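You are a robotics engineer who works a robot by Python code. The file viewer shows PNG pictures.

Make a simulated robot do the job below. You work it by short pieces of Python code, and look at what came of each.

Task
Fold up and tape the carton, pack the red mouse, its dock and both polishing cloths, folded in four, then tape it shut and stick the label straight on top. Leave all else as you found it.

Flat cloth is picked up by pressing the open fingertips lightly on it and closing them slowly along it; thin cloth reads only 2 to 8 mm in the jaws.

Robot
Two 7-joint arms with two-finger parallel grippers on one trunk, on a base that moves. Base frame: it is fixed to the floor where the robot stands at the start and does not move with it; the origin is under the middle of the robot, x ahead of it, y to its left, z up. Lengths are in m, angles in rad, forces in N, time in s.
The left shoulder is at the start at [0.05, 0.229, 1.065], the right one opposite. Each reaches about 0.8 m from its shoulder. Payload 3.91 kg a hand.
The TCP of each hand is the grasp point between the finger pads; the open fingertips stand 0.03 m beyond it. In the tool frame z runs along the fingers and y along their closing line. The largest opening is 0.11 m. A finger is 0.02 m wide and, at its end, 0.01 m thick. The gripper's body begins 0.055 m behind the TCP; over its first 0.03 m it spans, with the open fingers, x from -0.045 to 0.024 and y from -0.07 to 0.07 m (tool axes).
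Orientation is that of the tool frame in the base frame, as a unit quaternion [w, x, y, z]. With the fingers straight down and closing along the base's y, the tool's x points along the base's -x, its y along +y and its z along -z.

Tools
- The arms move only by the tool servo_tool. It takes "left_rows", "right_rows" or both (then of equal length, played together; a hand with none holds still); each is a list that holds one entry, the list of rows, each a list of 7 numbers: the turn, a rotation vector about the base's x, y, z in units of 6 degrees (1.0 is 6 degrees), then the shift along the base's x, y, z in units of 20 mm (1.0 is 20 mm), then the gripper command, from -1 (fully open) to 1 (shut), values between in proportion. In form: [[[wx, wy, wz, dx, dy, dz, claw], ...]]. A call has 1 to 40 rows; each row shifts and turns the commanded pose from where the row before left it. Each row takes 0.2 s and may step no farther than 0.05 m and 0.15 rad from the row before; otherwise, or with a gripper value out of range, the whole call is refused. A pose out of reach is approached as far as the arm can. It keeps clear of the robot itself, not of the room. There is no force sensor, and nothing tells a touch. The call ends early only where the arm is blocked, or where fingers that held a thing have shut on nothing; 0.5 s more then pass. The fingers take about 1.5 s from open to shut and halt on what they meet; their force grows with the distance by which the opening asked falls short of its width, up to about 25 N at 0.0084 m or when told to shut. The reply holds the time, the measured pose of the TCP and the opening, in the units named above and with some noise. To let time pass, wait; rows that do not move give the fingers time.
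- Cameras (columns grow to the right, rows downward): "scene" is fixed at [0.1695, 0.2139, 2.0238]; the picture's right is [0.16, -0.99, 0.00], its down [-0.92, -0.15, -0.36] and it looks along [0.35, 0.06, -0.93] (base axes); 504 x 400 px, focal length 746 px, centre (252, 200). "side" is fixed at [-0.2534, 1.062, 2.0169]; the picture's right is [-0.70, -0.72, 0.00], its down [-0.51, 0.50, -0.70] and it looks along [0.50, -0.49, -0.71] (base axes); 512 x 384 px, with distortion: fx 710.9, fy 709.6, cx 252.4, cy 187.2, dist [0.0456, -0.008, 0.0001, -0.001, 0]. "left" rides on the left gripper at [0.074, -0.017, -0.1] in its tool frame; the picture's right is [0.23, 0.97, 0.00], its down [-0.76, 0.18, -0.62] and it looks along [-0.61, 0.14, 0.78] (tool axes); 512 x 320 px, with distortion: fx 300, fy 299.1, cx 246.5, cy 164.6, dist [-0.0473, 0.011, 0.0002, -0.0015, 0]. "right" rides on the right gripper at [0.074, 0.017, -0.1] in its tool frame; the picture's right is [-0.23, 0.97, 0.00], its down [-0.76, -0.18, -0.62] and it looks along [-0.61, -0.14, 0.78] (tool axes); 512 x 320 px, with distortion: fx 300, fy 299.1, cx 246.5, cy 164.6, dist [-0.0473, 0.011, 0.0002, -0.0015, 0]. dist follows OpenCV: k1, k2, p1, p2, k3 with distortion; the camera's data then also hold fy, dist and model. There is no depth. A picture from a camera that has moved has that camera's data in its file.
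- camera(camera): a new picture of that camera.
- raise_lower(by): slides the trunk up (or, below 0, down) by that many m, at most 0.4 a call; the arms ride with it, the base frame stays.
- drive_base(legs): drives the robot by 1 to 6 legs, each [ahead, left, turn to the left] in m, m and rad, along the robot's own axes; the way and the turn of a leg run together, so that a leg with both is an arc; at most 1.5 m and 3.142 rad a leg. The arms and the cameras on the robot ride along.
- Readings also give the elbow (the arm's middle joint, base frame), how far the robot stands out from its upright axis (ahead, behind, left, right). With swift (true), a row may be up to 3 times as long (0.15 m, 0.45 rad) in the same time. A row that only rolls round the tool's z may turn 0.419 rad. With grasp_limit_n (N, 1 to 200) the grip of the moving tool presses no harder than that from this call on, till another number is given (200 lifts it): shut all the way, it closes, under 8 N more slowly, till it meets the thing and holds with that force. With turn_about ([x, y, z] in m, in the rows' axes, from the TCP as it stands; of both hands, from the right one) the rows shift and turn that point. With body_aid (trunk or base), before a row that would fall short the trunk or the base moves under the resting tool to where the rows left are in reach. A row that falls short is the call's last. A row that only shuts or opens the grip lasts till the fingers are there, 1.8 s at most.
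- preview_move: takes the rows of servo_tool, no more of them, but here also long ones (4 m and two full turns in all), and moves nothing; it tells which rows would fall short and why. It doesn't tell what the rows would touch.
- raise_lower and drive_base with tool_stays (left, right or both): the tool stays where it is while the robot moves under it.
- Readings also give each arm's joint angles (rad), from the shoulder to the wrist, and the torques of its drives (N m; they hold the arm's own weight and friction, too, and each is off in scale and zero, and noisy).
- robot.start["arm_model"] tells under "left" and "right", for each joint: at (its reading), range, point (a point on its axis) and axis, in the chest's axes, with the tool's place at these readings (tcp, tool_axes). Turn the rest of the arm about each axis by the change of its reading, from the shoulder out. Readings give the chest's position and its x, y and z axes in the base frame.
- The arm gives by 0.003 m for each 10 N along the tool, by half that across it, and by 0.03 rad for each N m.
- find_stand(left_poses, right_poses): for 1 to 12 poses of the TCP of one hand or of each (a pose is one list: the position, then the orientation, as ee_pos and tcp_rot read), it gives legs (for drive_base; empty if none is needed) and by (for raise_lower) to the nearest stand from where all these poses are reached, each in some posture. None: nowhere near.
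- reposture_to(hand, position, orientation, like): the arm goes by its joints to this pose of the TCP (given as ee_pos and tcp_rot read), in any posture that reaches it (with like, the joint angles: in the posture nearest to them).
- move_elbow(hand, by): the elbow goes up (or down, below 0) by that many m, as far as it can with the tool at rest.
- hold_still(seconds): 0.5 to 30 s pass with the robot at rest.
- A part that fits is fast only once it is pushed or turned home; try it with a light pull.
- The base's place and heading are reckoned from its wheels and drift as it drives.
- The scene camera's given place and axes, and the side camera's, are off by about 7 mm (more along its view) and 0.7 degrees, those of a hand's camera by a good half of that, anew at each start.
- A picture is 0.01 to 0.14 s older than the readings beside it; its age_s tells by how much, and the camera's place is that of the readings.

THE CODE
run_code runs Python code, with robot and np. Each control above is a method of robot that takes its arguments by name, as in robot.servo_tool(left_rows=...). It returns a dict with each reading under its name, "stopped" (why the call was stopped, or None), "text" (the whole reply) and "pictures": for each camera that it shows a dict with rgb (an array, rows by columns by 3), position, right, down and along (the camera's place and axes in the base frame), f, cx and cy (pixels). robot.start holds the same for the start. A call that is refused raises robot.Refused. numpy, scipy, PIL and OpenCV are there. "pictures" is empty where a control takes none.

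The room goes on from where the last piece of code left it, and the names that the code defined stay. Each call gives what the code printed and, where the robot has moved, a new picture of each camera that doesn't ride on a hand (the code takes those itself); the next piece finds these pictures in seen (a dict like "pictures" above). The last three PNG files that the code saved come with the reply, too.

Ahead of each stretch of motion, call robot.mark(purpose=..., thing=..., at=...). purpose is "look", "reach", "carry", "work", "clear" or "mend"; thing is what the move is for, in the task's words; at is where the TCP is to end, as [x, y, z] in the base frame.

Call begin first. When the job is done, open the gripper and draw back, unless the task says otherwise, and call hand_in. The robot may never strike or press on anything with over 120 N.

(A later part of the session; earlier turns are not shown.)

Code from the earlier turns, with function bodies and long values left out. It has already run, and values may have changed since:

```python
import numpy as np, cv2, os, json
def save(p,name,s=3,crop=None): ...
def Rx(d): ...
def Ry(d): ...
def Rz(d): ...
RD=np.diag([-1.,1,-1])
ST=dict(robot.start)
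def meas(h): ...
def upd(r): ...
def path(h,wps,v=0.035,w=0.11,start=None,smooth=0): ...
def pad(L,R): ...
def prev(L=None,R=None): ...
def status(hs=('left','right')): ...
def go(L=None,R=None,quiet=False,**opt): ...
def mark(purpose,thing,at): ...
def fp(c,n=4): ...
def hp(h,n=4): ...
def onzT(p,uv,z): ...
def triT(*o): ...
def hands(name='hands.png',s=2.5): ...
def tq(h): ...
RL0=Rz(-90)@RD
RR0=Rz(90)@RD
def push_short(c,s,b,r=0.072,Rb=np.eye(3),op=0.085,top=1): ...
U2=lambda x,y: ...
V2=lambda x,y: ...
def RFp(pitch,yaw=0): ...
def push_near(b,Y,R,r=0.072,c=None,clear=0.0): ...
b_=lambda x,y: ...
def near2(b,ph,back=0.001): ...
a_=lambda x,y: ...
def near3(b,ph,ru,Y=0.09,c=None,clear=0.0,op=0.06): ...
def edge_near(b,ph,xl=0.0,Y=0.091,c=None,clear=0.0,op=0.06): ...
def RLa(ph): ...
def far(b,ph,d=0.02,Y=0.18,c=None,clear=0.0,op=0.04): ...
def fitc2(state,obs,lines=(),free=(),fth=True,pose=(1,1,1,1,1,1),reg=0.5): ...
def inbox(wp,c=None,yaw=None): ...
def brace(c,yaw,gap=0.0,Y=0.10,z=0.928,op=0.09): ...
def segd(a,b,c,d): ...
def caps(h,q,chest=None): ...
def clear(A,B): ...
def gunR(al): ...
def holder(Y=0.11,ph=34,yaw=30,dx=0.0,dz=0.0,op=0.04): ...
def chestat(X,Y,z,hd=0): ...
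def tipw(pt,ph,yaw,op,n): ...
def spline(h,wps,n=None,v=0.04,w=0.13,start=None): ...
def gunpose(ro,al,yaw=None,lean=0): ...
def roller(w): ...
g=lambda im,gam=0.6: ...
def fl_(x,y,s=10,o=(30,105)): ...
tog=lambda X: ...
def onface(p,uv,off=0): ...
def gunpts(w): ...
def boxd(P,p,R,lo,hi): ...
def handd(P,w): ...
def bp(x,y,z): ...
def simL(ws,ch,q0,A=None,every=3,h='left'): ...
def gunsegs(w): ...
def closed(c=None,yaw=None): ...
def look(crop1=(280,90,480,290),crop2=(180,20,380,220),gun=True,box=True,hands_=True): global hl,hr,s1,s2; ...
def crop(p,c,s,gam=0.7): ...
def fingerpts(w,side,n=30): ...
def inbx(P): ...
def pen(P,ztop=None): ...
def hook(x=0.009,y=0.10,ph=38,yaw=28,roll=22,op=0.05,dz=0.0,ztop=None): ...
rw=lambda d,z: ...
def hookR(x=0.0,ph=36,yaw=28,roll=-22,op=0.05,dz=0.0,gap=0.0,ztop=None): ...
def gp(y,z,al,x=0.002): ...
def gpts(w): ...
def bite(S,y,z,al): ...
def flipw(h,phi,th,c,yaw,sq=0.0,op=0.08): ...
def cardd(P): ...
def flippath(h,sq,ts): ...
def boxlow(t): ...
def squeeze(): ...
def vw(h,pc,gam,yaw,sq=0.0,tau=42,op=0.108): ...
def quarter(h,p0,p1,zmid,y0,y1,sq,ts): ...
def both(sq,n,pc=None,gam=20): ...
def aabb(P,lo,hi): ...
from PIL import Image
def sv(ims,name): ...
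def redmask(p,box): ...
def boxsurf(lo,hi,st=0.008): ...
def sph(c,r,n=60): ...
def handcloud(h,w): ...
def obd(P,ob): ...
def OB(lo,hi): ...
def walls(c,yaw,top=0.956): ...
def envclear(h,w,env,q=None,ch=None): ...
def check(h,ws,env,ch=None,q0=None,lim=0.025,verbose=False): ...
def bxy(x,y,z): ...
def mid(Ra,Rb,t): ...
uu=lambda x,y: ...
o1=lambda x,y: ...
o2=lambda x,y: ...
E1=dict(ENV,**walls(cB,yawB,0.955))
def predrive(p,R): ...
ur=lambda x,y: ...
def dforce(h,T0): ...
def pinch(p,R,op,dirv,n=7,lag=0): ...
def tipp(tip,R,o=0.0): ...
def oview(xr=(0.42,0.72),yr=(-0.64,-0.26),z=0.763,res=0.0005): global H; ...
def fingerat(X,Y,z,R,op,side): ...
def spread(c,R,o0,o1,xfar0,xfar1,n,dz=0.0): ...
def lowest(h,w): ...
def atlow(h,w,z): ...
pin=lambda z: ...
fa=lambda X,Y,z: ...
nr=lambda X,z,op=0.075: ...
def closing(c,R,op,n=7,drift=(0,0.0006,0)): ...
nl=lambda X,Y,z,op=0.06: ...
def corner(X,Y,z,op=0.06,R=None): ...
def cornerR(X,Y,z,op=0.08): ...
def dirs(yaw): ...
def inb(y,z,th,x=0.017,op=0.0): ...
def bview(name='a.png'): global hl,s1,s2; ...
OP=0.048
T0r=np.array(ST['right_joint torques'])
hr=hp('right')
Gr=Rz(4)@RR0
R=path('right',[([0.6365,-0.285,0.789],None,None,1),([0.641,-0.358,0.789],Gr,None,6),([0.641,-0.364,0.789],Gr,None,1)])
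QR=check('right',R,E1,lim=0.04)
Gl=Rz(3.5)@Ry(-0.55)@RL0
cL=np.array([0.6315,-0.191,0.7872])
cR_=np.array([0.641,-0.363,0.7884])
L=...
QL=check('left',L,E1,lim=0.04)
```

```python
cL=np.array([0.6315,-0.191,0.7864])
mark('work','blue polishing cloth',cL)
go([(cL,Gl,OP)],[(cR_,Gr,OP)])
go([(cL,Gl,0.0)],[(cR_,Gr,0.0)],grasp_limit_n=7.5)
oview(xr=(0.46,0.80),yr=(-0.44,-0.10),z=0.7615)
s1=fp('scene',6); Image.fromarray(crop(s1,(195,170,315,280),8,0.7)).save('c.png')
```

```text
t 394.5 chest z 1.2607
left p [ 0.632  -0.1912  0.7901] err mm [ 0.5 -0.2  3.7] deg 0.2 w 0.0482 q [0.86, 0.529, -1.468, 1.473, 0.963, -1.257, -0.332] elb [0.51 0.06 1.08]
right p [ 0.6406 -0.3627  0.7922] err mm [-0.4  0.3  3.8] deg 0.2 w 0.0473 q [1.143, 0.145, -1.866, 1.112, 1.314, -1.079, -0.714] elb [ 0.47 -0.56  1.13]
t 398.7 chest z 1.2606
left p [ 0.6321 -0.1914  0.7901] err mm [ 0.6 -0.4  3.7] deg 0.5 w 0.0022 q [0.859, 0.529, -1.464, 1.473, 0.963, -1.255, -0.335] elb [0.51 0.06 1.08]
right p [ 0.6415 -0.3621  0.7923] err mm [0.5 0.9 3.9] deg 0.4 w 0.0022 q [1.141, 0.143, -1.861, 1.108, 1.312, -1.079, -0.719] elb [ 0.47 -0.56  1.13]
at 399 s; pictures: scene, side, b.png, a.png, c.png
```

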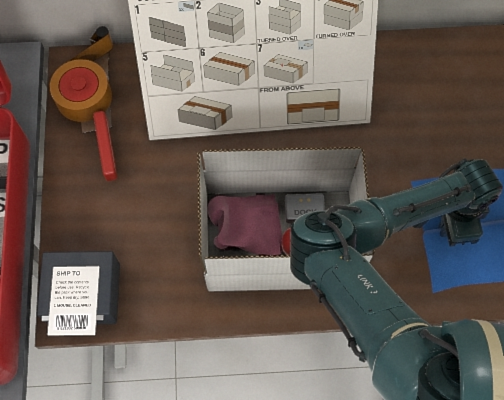

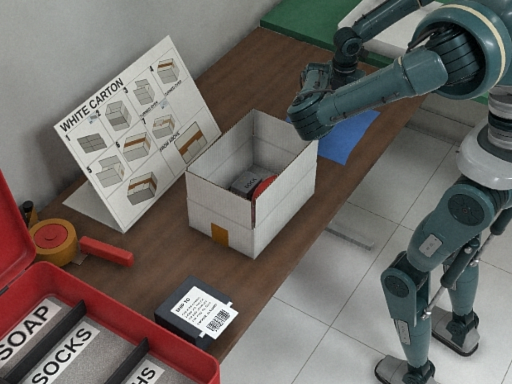

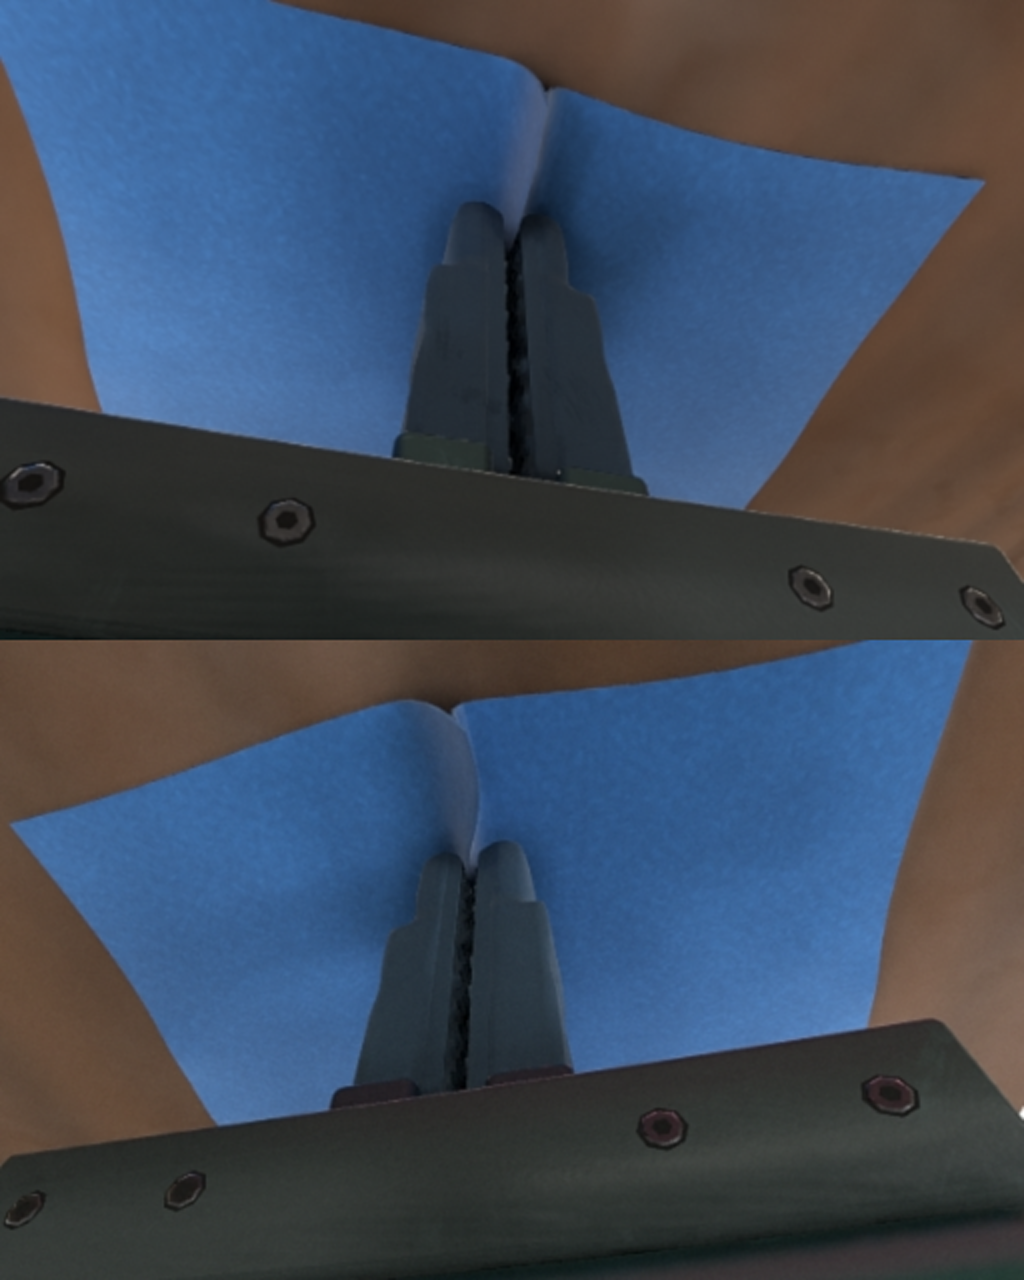

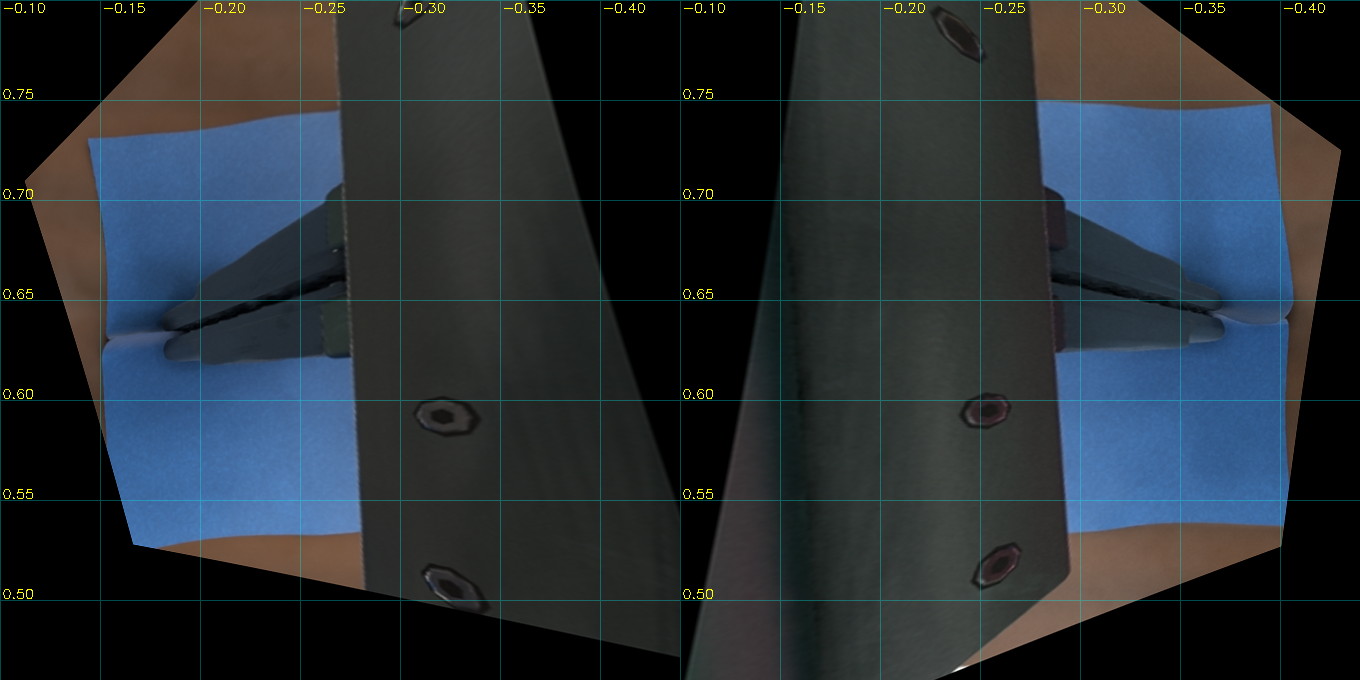

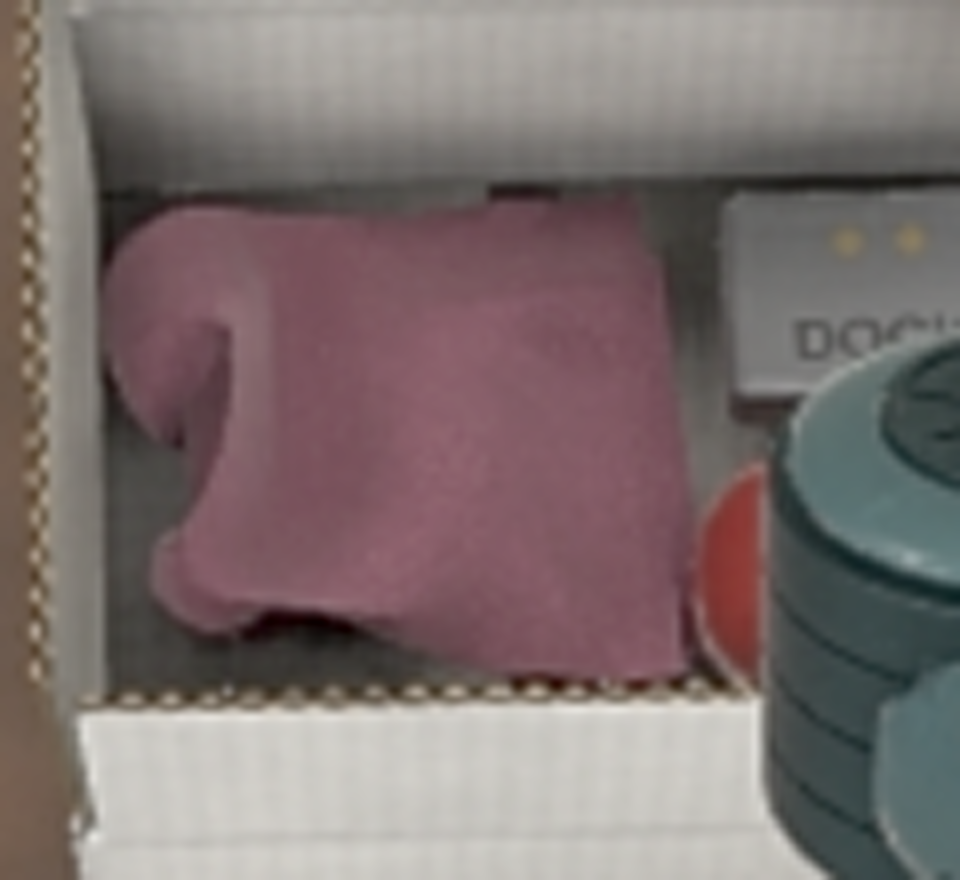

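```python
pl_=meas('left')[0]; pr_=meas('right')[0]
YL,YR=-0.212,-0.384
L=path('left',[(pl_+[0,0,0.015],None,None,1),([0.648,-0.200,0.86],RL0,None,2),([0.675,YL,0.93],RL0,None,3)])
R=path('right',[(pr_+[0,0,0.013],None,None,1),([0.652,-0.372,0.862],RR0,None,2),([0.675,YR,0.932],RR0,None,3)])
QL=check('left',L,E1,lim=0.04); QR=check('right',R,E1,lim=0.04)
lay=[(0.668,0.122,3),(0.652,0.102,8),(0.630,0.082,14),(0.607,0.062,20),(0.583,0.043,26),(0.560,0.027,31),(0.543,0.014,34)]
L2=[tipp([x,YL,0.761+h],Ry(-a)@RL0) for x,h,a in lay]; R2=[tipp([x,YR,0.763+h],Ry(-a)@RR0) for x,h,a in lay]
for W in(L2,R2):
    p,Rm,_=W[-1]; W+=[(p+[-0.004,0,0.004],Rm,0.016),(p+[-0.008,0,0.011],Rm,0.034),(p+[-0.014,0,0.022],Rm,0.045),(p+[-0.012,0,0.05],Rm,0.05)]
G2=RD.copy()
L2+=spline('left',[([0.545,YL-0.016,0.885],mid(L2[-1][1],G2,0.5),None),([0.565,-0.285,0.915],G2,0.058)],start=L2[-1],w=0.14)
R2+=spline('right',[([0.545,-0.44,0.92],mid(R2[-1][1],Rx(15)@RR0,0.5),None),([0.575,-0.50,0.96],Rx(15)@RR0,0.05)],start=R2[-1],n=7)
L2,R2=pad(L2,R2)
QL2=check('left',L2,E1,q0=QL[-1],lim=0.04,verbose=True); QR2=check('right',R2,E1,q0=QR[-1]); cl=min(clear(caps('left',a),caps('right',b)) for a,b in zip(QL2,QR2)); print(cl)
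prev(L+L2,R+R2)
```

```text
left 6 rows; margin 0.47 err 0.0000 end q [ 1.1   0.53 -1.36  1.57  1.17 -1.54 -0.4 ] elb [0.54 0.06 1.14] {'table': (0.015, 'fing', 0)}
right 6 rows; margin 0.56 err 0.0000 end q [ 1.39  0.26 -1.75  1.3   1.45 -1.31 -0.67] elb [ 0.48 -0.6   1.2 ] {'table': (0.0153, 'fing', 0)}
0 [ 0.666 -0.212  0.913] [ 1.06  0.54 -1.38  1.62  1.09 -1.49 -0.35] m 0.52 e 0.0000 [0.54 0.06 1.13]
1 [ 0.648 -0.212  0.893] [ 1.02  0.57 -1.43  1.72  0.95 -1.44 -0.25] m 0.57 e 0.0000 [0.53 0.07 1.12]
2 [ 0.623 -0.212  0.872] [ 0.96  0.59 -1.5   1.82  0.76 -1.41 -0.11] m 0.60 e 0.0001 [0.52 0.08 1.11]
3 [ 0.597 -0.212  0.851] [ 0.89  0.59 -1.57  1.9   0.55 -1.4   0.02] m 0.61 e 0.0001 [0.5  0.08 1.09]
4 [ 0.57  -0.212  0.831] [ 0.82  0.58 -1.65  1.94  0.33 -1.42  0.15] m 0.57 e 0.0001 [0.49 0.08 1.07]
5 [ 0.545 -0.212  0.814] [ 0.75  0.55 -1.72  1.95  0.14 -1.46  0.25] m 0.55 e 0.0000 [0.48 0.08 1.06]
6 [ 0.526 -0.212  0.8  ] [ 0.69  0.53 -1.77  1.93  0.02 -1.48  0.31] m 0.52 e 0.0000 [0.47 0.07 1.05]
7 [ 0.522 -0.212  0.804] [ 0.69  0.53 -1.77  1.95  0.02 -1.5   0.31] m 0.51 e 0.0000 [0.47 0.07 1.05]
8 [ 0.518 -0.212  0.811] [ 0.7   0.54 -1.77  1.98  0.02 -1.53  0.31] m 0.48 e 0.0001 [0.47 0.07 1.05]
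9 [ 0.512 -0.212  0.822] [ 0.7   0.54 -1.77  2.03  0.03 -1.57  0.31] m 0.44 e 0.0000 [0.47 0.07 1.05]
10 [ 0.514 -0.212  0.85 ] [ 0.73  0.56 -1.74  2.11  0.07 -1.63  0.28] m 0.38 e 0.0000 [0.48 0.08 1.06]
11 [ 0.52  -0.213  0.856] [ 0.72  0.55 -1.66  2.1   0.14 -1.67  0.35] m 0.34 e 0.0000 [0.47 0.07 1.05]
12 [ 0.526 -0.214  0.862] [ 0.7   0.53 -1.59  2.09  0.2  -1.7   0.42] m 0.30 e 0.0000 [0.47 0.07 1.05]
13 [ 0.531 -0.217  0.868] [ 0.69  0.51 -1.51  2.08  0.27 -1.74  0.49] m 0.27 e 0.0000 [0.47 0.07 1.05]
14 [ 0.536 -0.22   0.874] [ 0.67  0.49 -1.44  2.05  0.33 -1.77  0.56] m 0.23 e 0.0000 [0.47 0.06 1.04]
15 [ 0.541 -0.224  0.88 ] [ 0.66  0.47 -1.36  2.03  0.39 -1.8   0.63] m 0.20 e 0.0000 [0.47 0.05 1.04]
16 [ 0.545 -0.228  0.885] [ 0.64  0.44 -1.29  2.01  0.44 -1.83  0.71] m 0.17 e 0.0000 [0.47 0.05 1.03]
17 [ 0.549 -0.233  0.89 ] [ 0.63  0.41 -1.22  1.98  0.48 -1.86  0.78] m 0.15 e 0.0000 [0.46 0.04 1.03]
18 [ 0.553 -0.241  0.896] [ 0.61  0.38 -1.15  1.94  0.52 -1.89  0.86] m 0.12 e 0.0000 [0.46 0.03 1.02]
19 [ 0.556 -0.25   0.901] [ 0.6   0.34 -1.09  1.91  0.55 -1.91  0.95] m 0.10 e 0.0000 [0.46 0.02 1.02]
20 [ 0.559 -0.261  0.906] [ 0.59  0.29 -1.03  1.87  0.58 -1.93  1.03] m 0.08 e 0.0000 [0.46 0.   1.02]
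21 [ 0.562 -0.272  0.91 ] [ 0.58  0.25 -0.97  1.83  0.6  -1.94  1.12] m 0.07 e 0.0000 [ 0.46 -0.01  1.01]
22 [ 0.565 -0.285  0.915] [ 0.57  0.2  -0.92  1.79  0.61 -1.95  1.21] m 0.06 e 0.0000 [ 0.45 -0.02  1.01]
left 23 rows; margin 0.06 err 0.0001 end q [ 0.57  0.2  -0.92  1.79  0.61 -1.95  1.21] elb [ 0.45 -0.02  1.01] {'table': (0.0089, 'fing', 7)}
right 23 rows; margin 0.37 err 0.0002 end q [ 1.58  0.85 -1.97  1.84  1.68 -1.01 -0.82] elb [ 0.37 -0.74  1.26] {'table': (0.0109, 'fing', 7)}
(np.float64(0.072), 'motor', 'motor')
every row is in reach
at 399 s; pictures: scene, side
```

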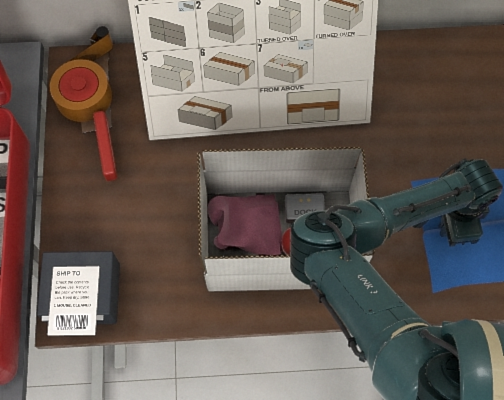

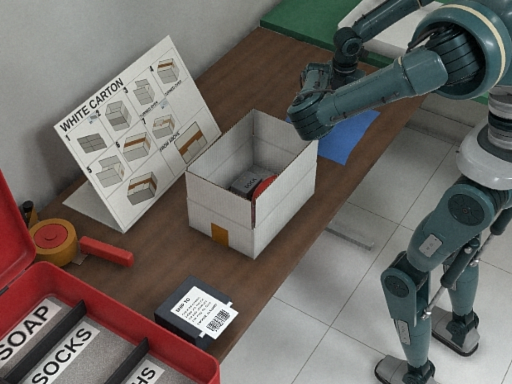

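```python
mark('work','blue polishing cloth',L[-1][0])
go(L,R,grasp_limit_n=200); H=hands('b.png',2); s2=fp('side',6); save(s2,'a.png',8,(280,40,400,160))
```

```text
t 400.9 chest z 1.2599
left p [ 0.6747 -0.2119  0.9301] err mm [-0.3  0.1  0.1] deg 0.4 w 0.002 q [1.1, 0.534, -1.358, 1.58, 1.171, -1.531, -0.393] elb [0.54 0.06 1.14]
right p [ 0.6748 -0.3834  0.9319] err mm [-0.2  0.6 -0.1] deg 0.4 w 0.002 q [1.398, 0.258, -1.763, 1.306, 1.471, -1.302, -0.667] elb [ 0.48 -0.6   1.2 ]
at 402 s; pictures: scene, side, b.png, a.png
```

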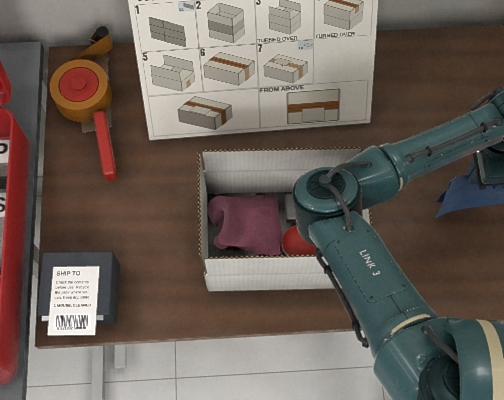

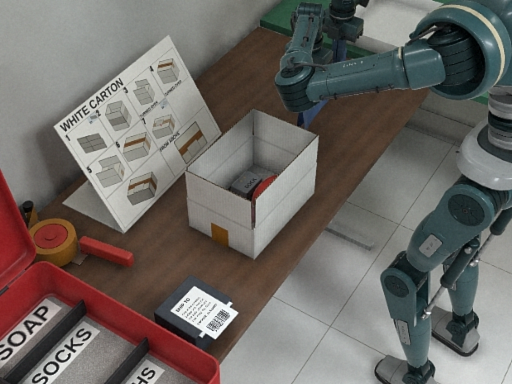

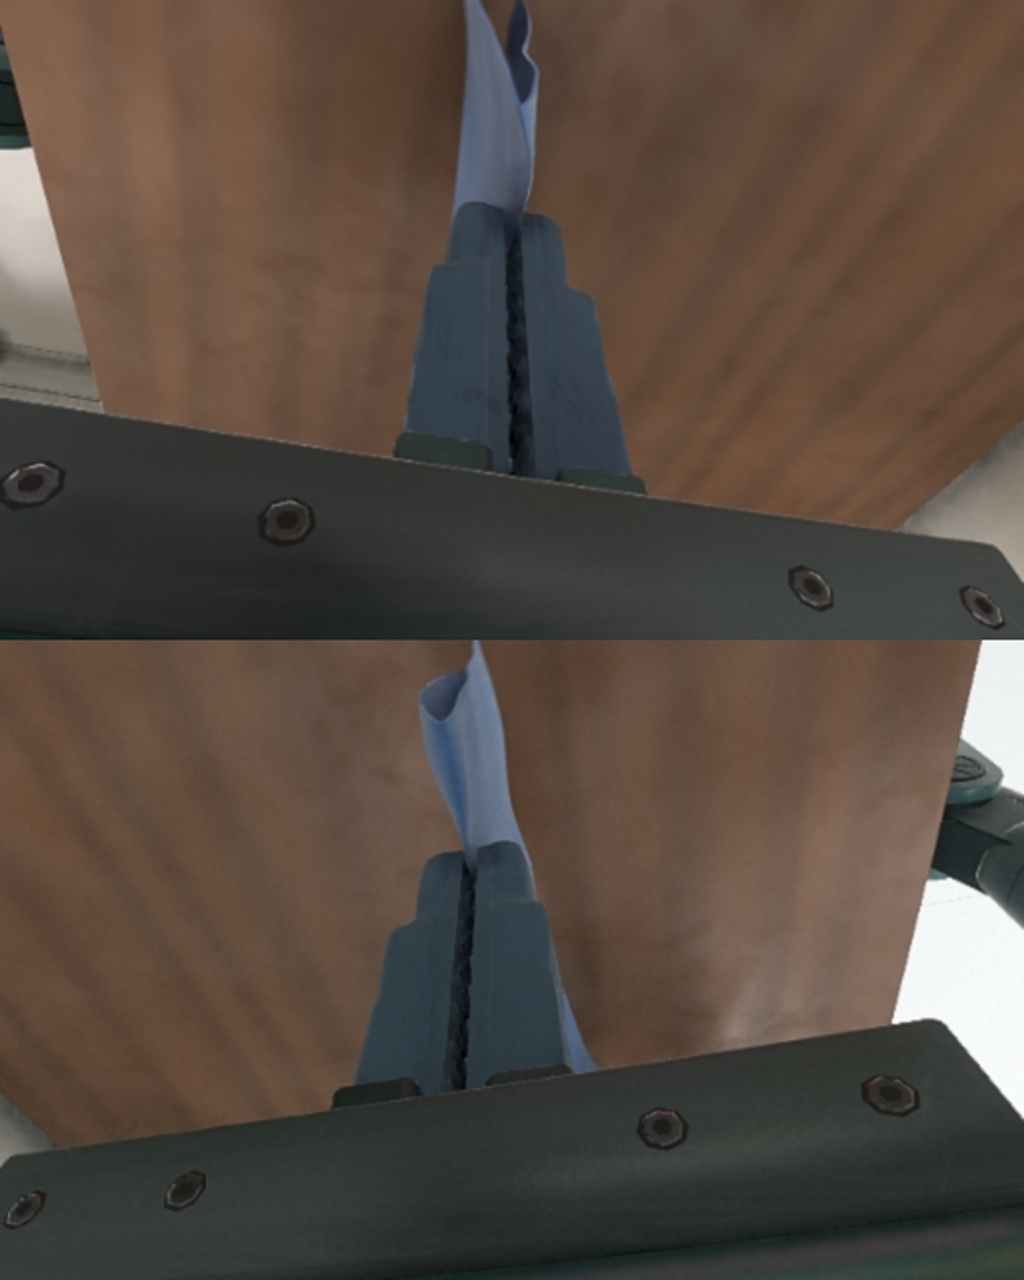

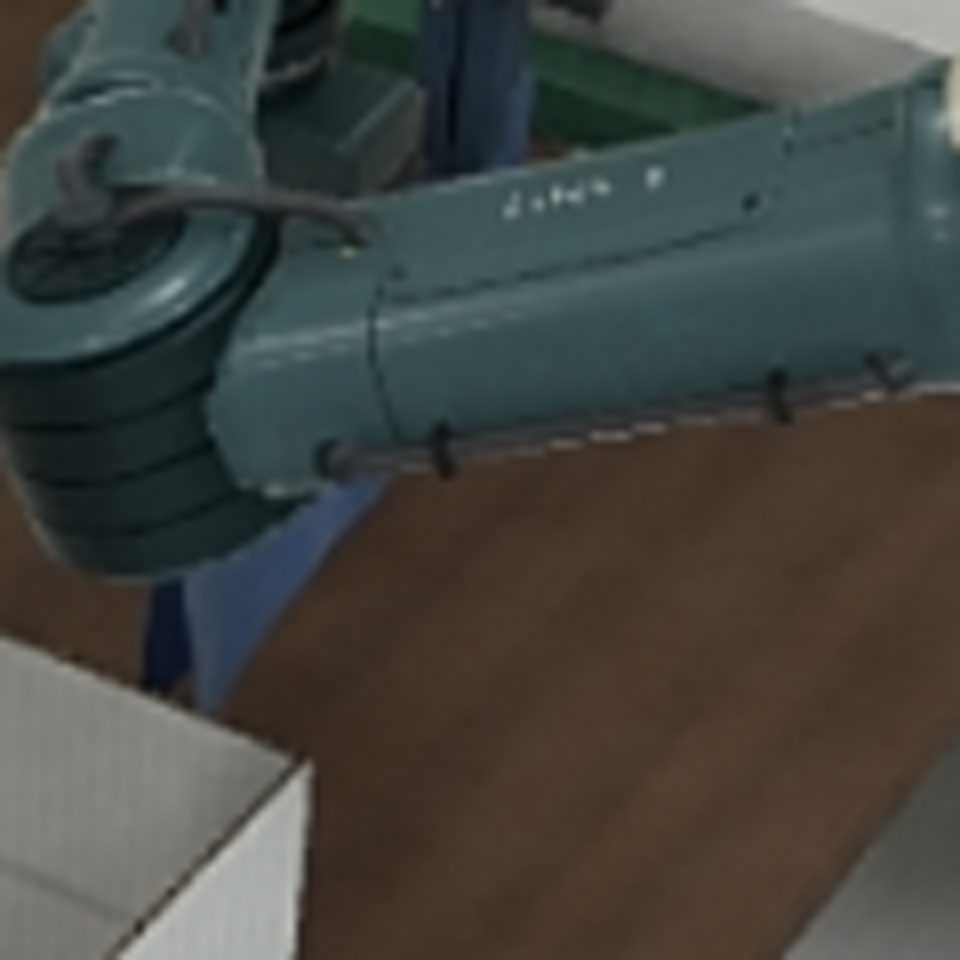

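```python
upd(robot.move_elbow(hand='left',by=0.06)); status(['left'])
QL2=check('left',L2,E1,lim=0.05); 
Lx=path('left',[([0.587,-0.297,0.788],G2,0.06)],start=L2[-1]); check('left',Lx,E1,q0=QL2[-1],lim=0.06);
cl=min(clear(caps('left',a),caps('right',b)) for a,b in zip(QL2,QR2)); print(cl)
H=hands('b.png',2)
```

```text
left p [ 0.6756 -0.2116  0.9303] err mm [0.6 0.4 0.3] deg 0.5 w 0.002 q [1.36, 0.541, -1.719, 1.578, 1.382, -1.311, -0.328] elb [0.56 0.06 1.2 ]
left 23 rows; margin 0.28 err 0.0001 end q [ 0.87  0.35 -1.27  1.79  0.93 -1.72  1.46] elb [0.52 0.01 1.07] {'table': (0.0089, 'fing', 7)}
left 4 rows; margin 0.36 err 0.0000 end q [ 0.76  0.24 -1.37  1.39  0.8  -1.41  1.29] elb [ 0.49 -0.02  1.04] {'table': (-0.002, 'fing', 3), 'near': (0.0392, 'upper', 3), 'rgt': (0.0396, 'upper', 3)}
(np.float64(0.072), 'motor', 'motor')
at 403 s; pictures: scene, side, b.png
```

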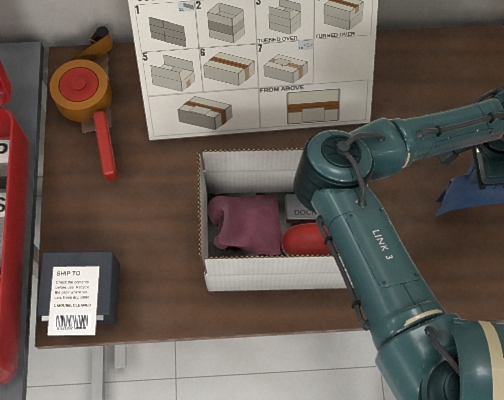

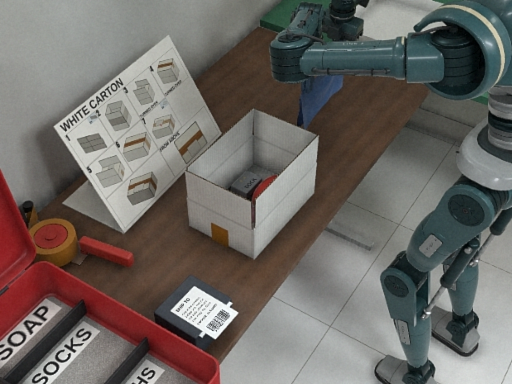

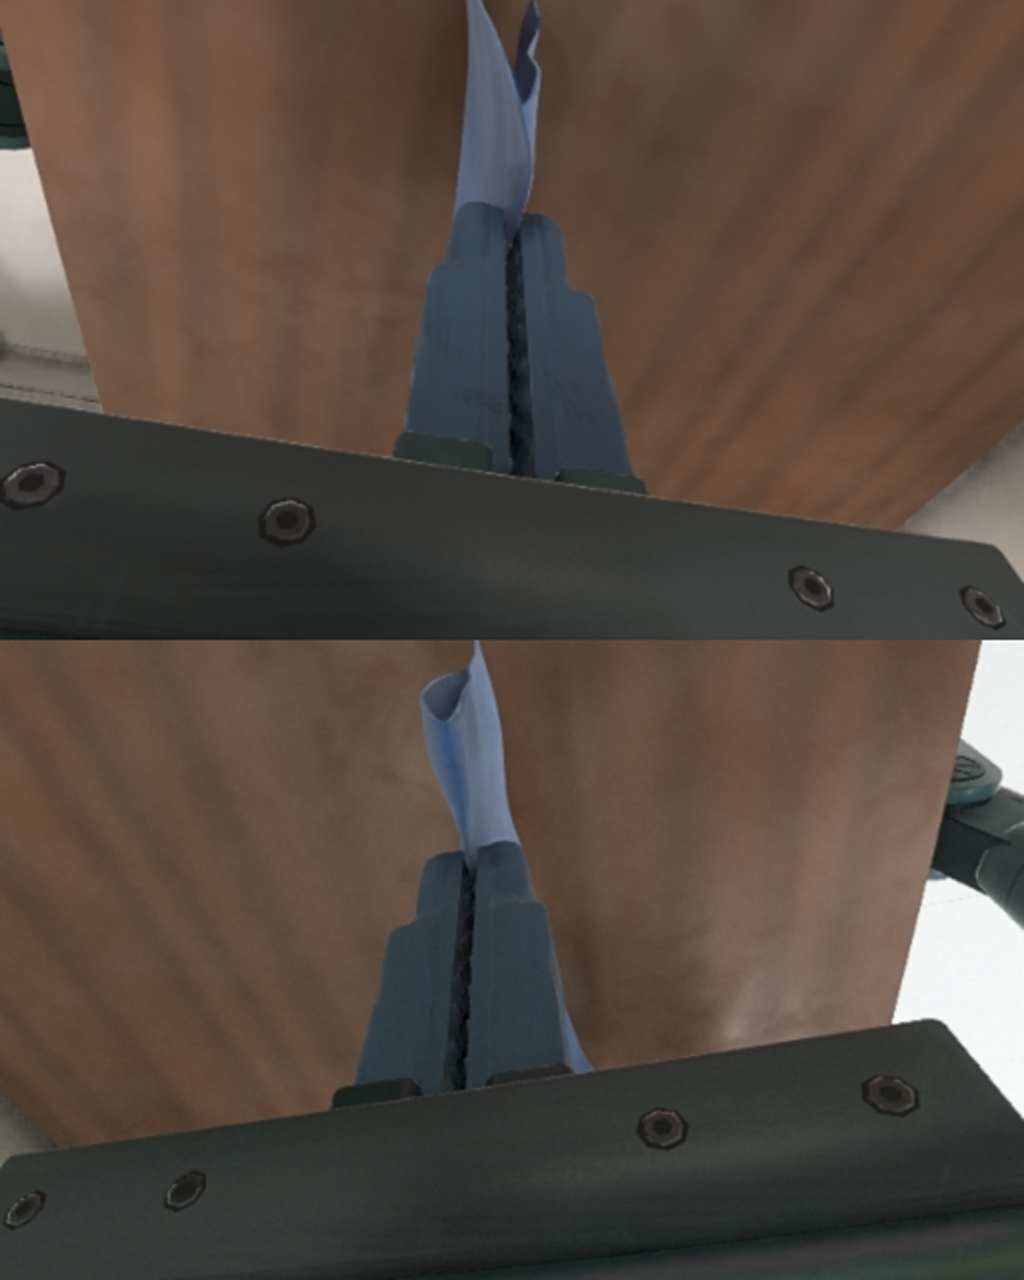

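```python
s2=fp('side',8); s1=fp('scene',8)
sv([crop(s2,(280,50,370,140),9,0.7),crop(s1,(414,150,504,240),9,0.7)],'a.png')
print(triT((s1,(435,216)),(s2,(306,128))))
for z in (0.79,0.78): print(z,[np.round(onzT(s1,u,z),3) for u in ((435,216),(470,209),(503,200))])
```

```text
(array([ 0.6381, -0.1631,  0.8248]), array([0.0012, 0.0012]))
0.79 [array([ 0.649, -0.173,  0.79 ]), array([ 0.659, -0.237,  0.79 ]), array([ 0.674, -0.299,  0.79 ])]
0.78 [array([ 0.653, -0.176,  0.78 ]), array([ 0.663, -0.24 ,  0.78 ]), array([ 0.677, -0.302,  0.78 ])]
at 403 s; pictures: a.png
```

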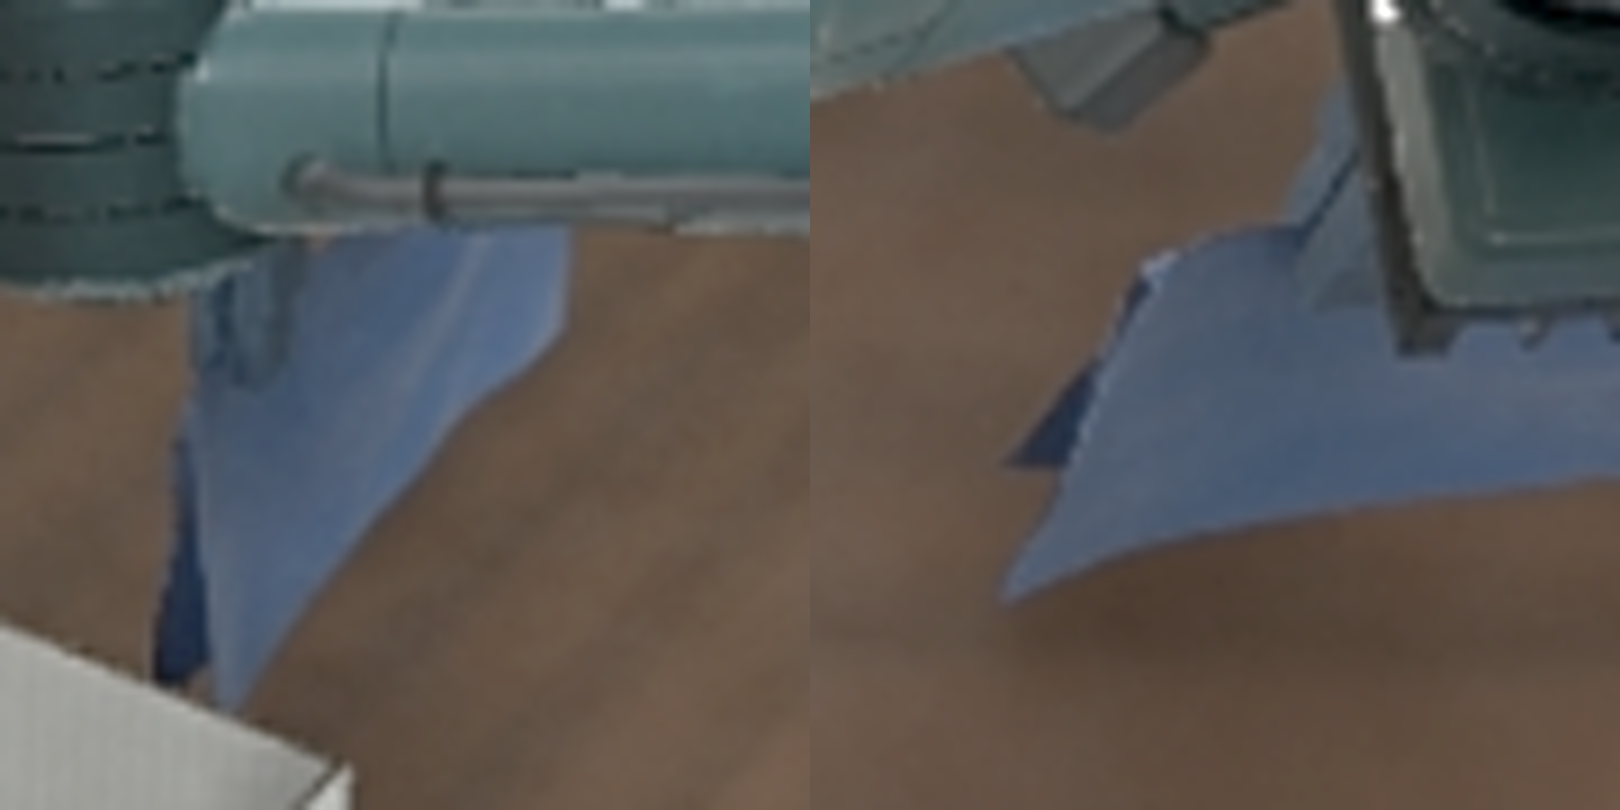

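```python
lay=[(0.666,0.122,3),(0.648,0.106,7),(0.628,0.093,12),(0.607,0.076,17),(0.586,0.058,22),(0.564,0.041,27),(0.543,0.026,31),(0.527,0.014,34)]
L2=[tipp([x,YL,0.7605+h],Ry(-a)@RL0) for x,h,a in lay]; R2=[tipp([x,YR,0.7625+h],Ry(-a)@RR0) for x,h,a in lay]
for W in(L2,R2):
    p,Rm,_=W[-1]; W+=[(p+[-0.004,0,0.004],Rm,0.016),(p+[-0.008,0,0.011],Rm,0.034),(p+[-0.014,0,0.022],Rm,0.045),(p+[-0.012,0,0.05],Rm,0.05)]
L2+=spline('left',[([0.532,YL-0.016,0.885],mid(L2[-1][1],G2,0.5),None),([0.552,-0.290,0.915],G2,0.058)],start=L2[-1],w=0.14)
R2+=spline('right',[([0.535,-0.44,0.92],mid(R2[-1][1],Rx(15)@RR0,0.5),None),([0.565,-0.50,0.96],Rx(15)@RR0,0.05)],start=R2[-1],n=7)
L2,R2=pad(L2,R2)
QL2=check('left',L2,E1,lim=0.05); QR2=check('right',R2,E1); cl=min(clear(caps('left',a),caps('right',b)) for a,b in zip(QL2,QR2)); print(cl)
mark('work','blue polishing cloth',L2[7][0])
if cl[0]>0.03:
    go(L2,R2); oview(xr=(0.45,0.71),yr=(-0.46,-0.12))
```

```text
left 24 rows; margin 0.25 err 0.0001 end q [ 0.84  0.33 -1.26  1.82  0.9  -1.75  1.49] elb [0.51 0.   1.06] {'table': (0.0084, 'fing', 8)}
right 24 rows; margin 0.33 err 0.0002 end q [ 1.61  0.87 -2.01  1.89  1.67 -0.99 -0.8 ] elb [ 0.37 -0.75  1.26] {'table': (0.0104, 'fing', 8)}
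(np.float64(0.072), 'motor', 'motor')
t 408.4 chest z 1.2611
left p [ 0.5522 -0.2898  0.9148] err mm [ 0.2  0.2 -0.2] deg 0.4 w 0.0563 q [0.808, 0.318, -1.229, 1.813, 0.88, -1.772, 1.47] elb [0.51 0.   1.06]
right p [ 0.5646 -0.4993  0.9598] err mm [-0.4  0.7 -0.2] deg 0.2 w 0.0502 q [1.543, 0.883, -1.923, 1.887, 1.627, -1.031, -0.792] elb [ 0.37 -0.75  1.25]
at 408 s; pictures: scene, side, b.png, a.png
```

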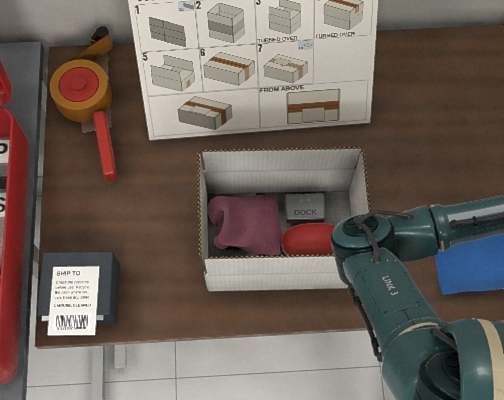

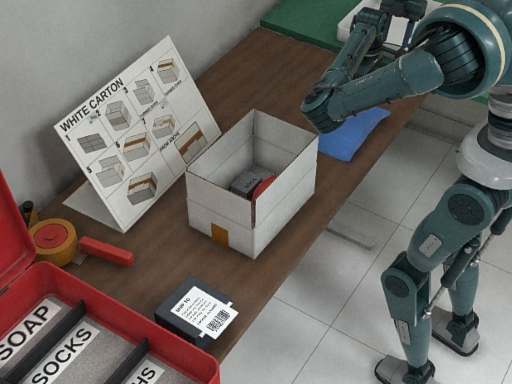

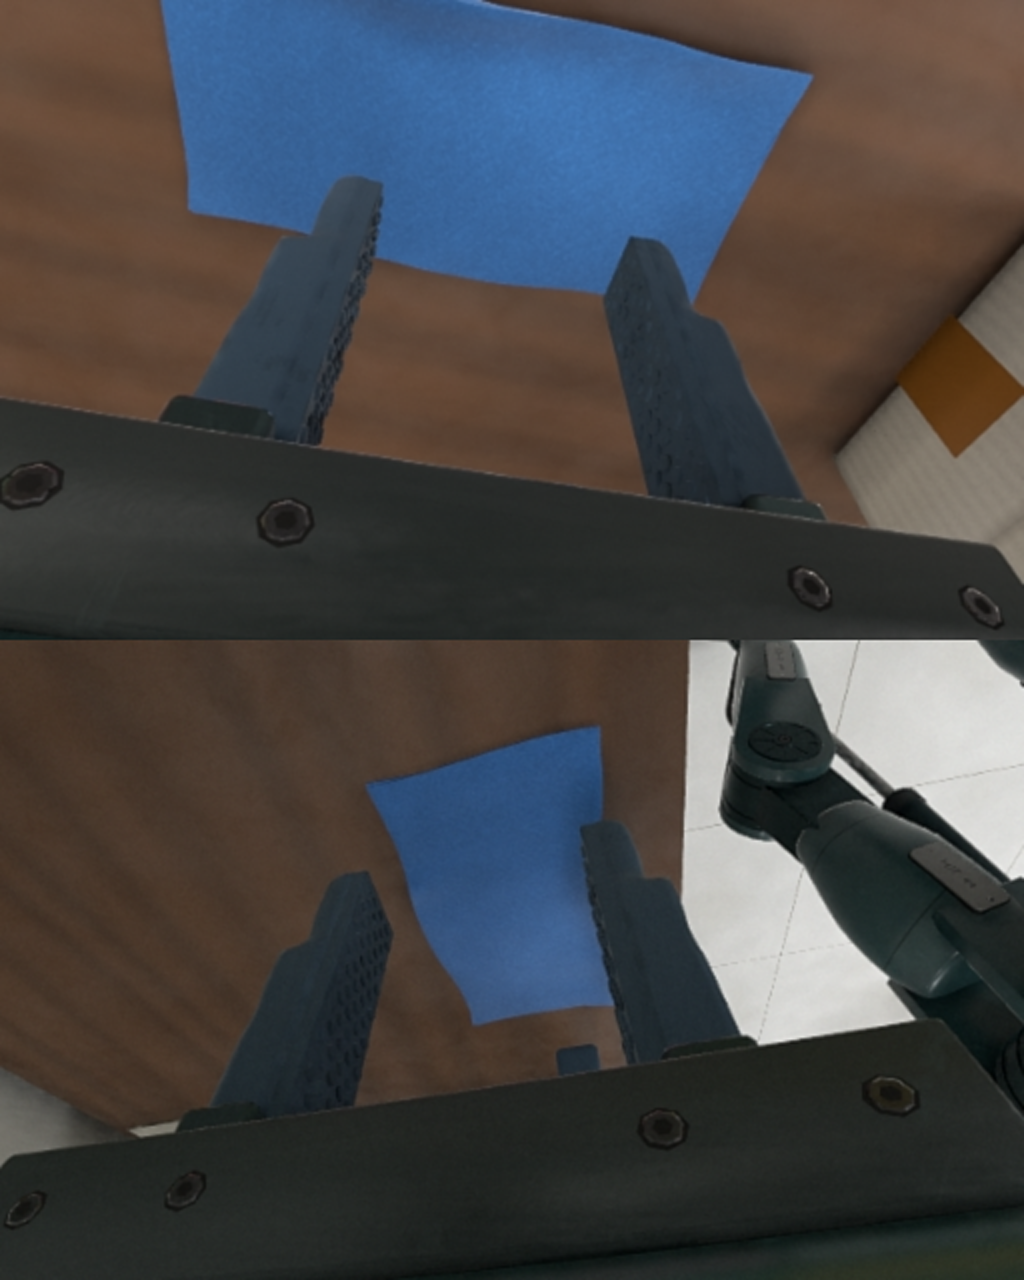

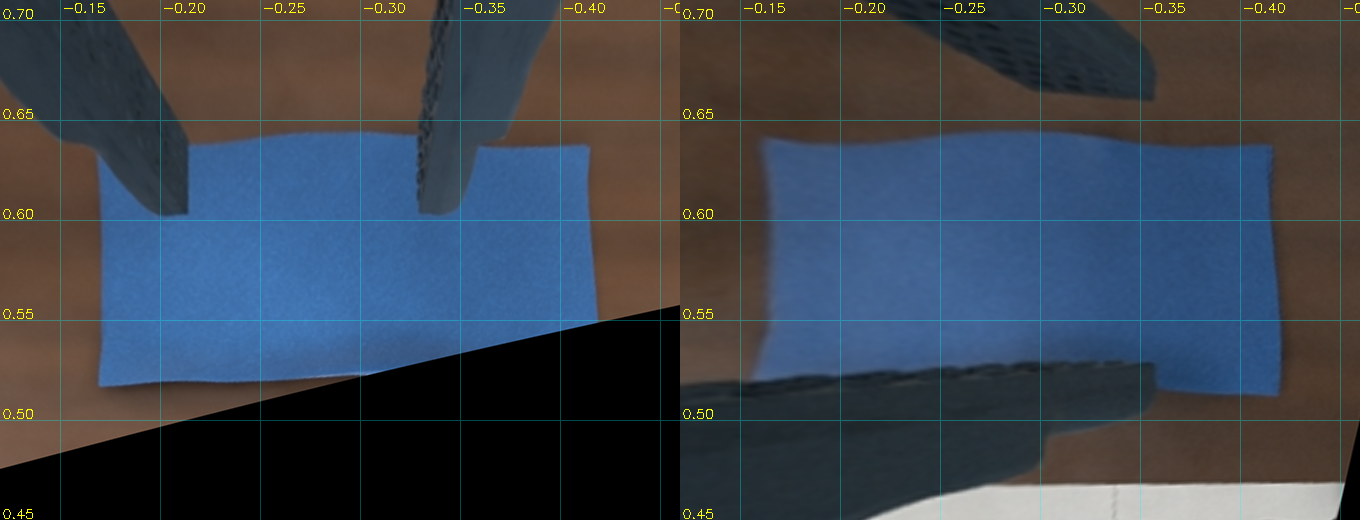

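```python
G2=Rz(-0.5)@RD; OP=0.062
cL=np.array([0.579,-0.2935,0.7870])
L=path('left',[(cL+[0,0,0.03],G2,OP,3),(cL+[0,0,0.011],None,None,1),(cL+[0,0,0.005],None,None,1),(cL,None,None,1),(cL,None,None,1)])
QL=check('left',L,E1,lim=0.06)
mark('reach','blue polishing cloth',cL)
go(L,None)
oview(xr=(0.45,0.71),yr=(-0.46,-0.12))
```

```text
left 7 rows; margin 0.32 err 0.0001 end q [ 0.71  0.25 -1.33  1.42  0.75 -1.43  1.28] elb [ 0.48 -0.01  1.03] {'table': (-0.003, 'fing', 6), 'near': (0.0376, 'upper', 6), 'rgt': (0.0384, 'fore', 6)}
t 409.9 chest z 1.2604
left p [ 0.5787 -0.2931  0.7903] err mm [-0.3  0.4  3.3] deg 0.4 w 0.0625 q [0.714, 0.255, -1.326, 1.431, 0.752, -1.443, 1.286] elb [ 0.48 -0.01  1.03]
at 410 s; pictures: scene, side, b.png, a.png
```

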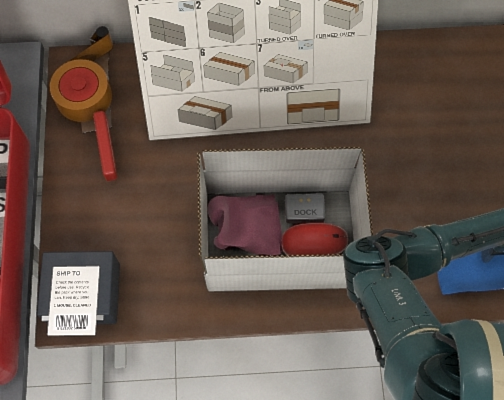

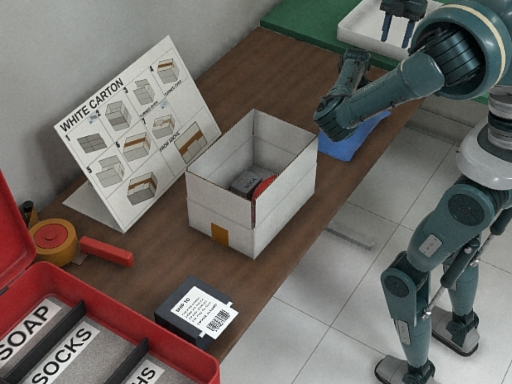

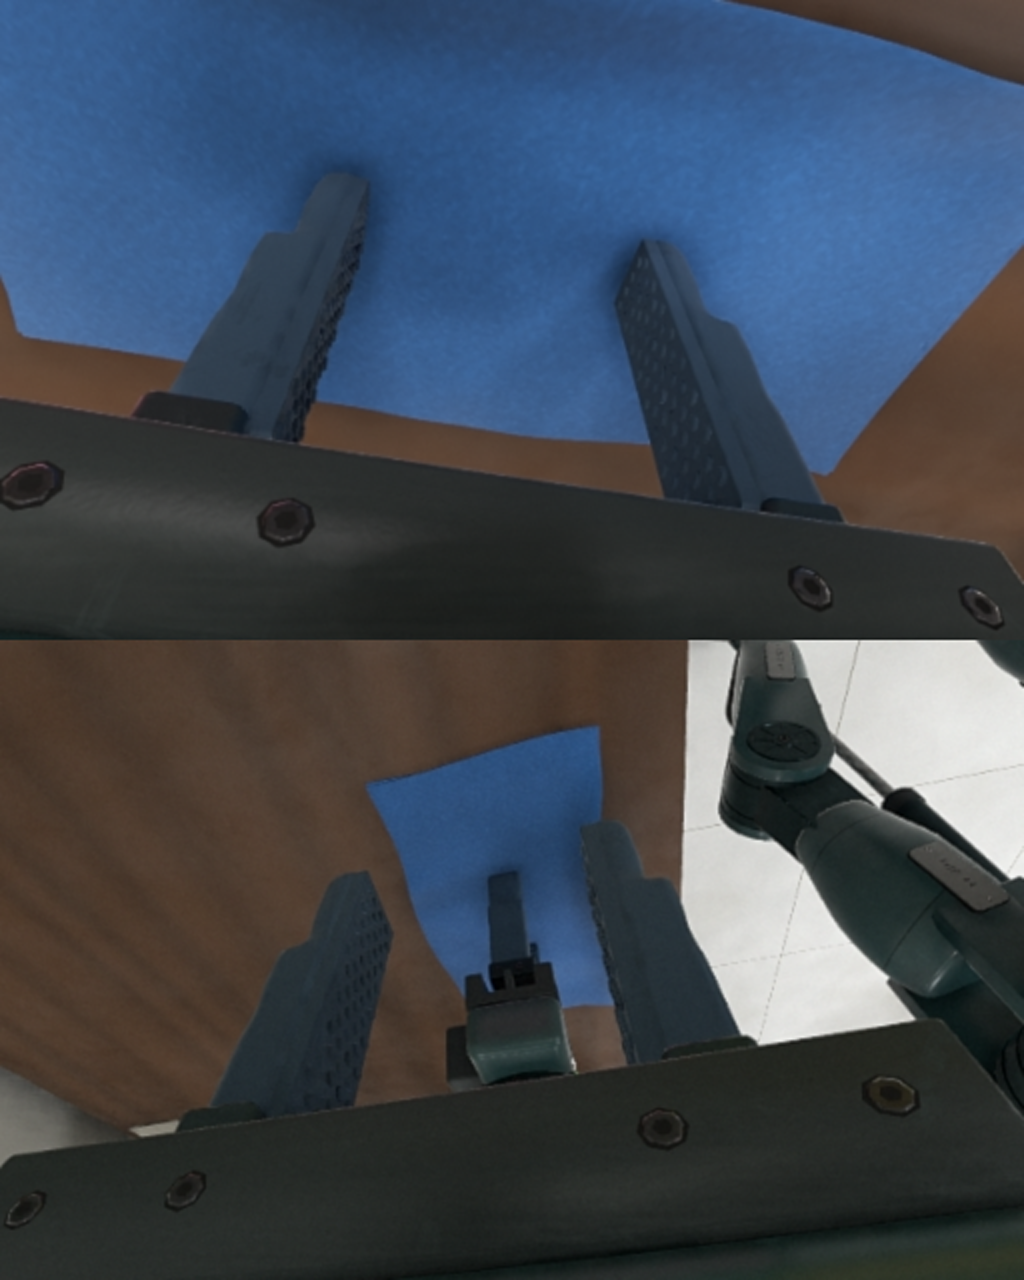

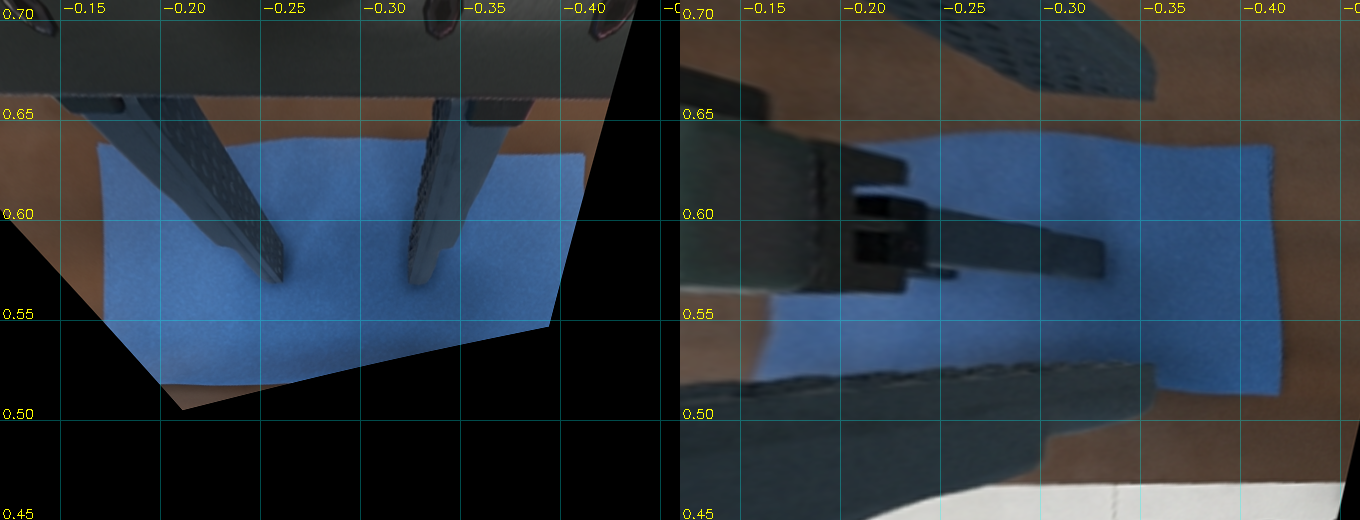

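```python
mark('work','blue polishing cloth',cL)
cL=cL+[0,0,-0.0005]
go([(cL,G2,0.0)],None,grasp_limit_n=7.5)
oview(xr=(0.45,0.71),yr=(-0.46,-0.12))
```

```text
t 414.5 chest z 1.2601
left p [ 0.5795 -0.2928  0.7902] err mm [0.5 0.7 3.7] deg 0.6 w 0.0133 q [0.712, 0.255, -1.325, 1.433, 0.745, -1.445, 1.286] elb [ 0.48 -0.01  1.03]
at 415 s; pictures: scene, side, b.png, a.png
```

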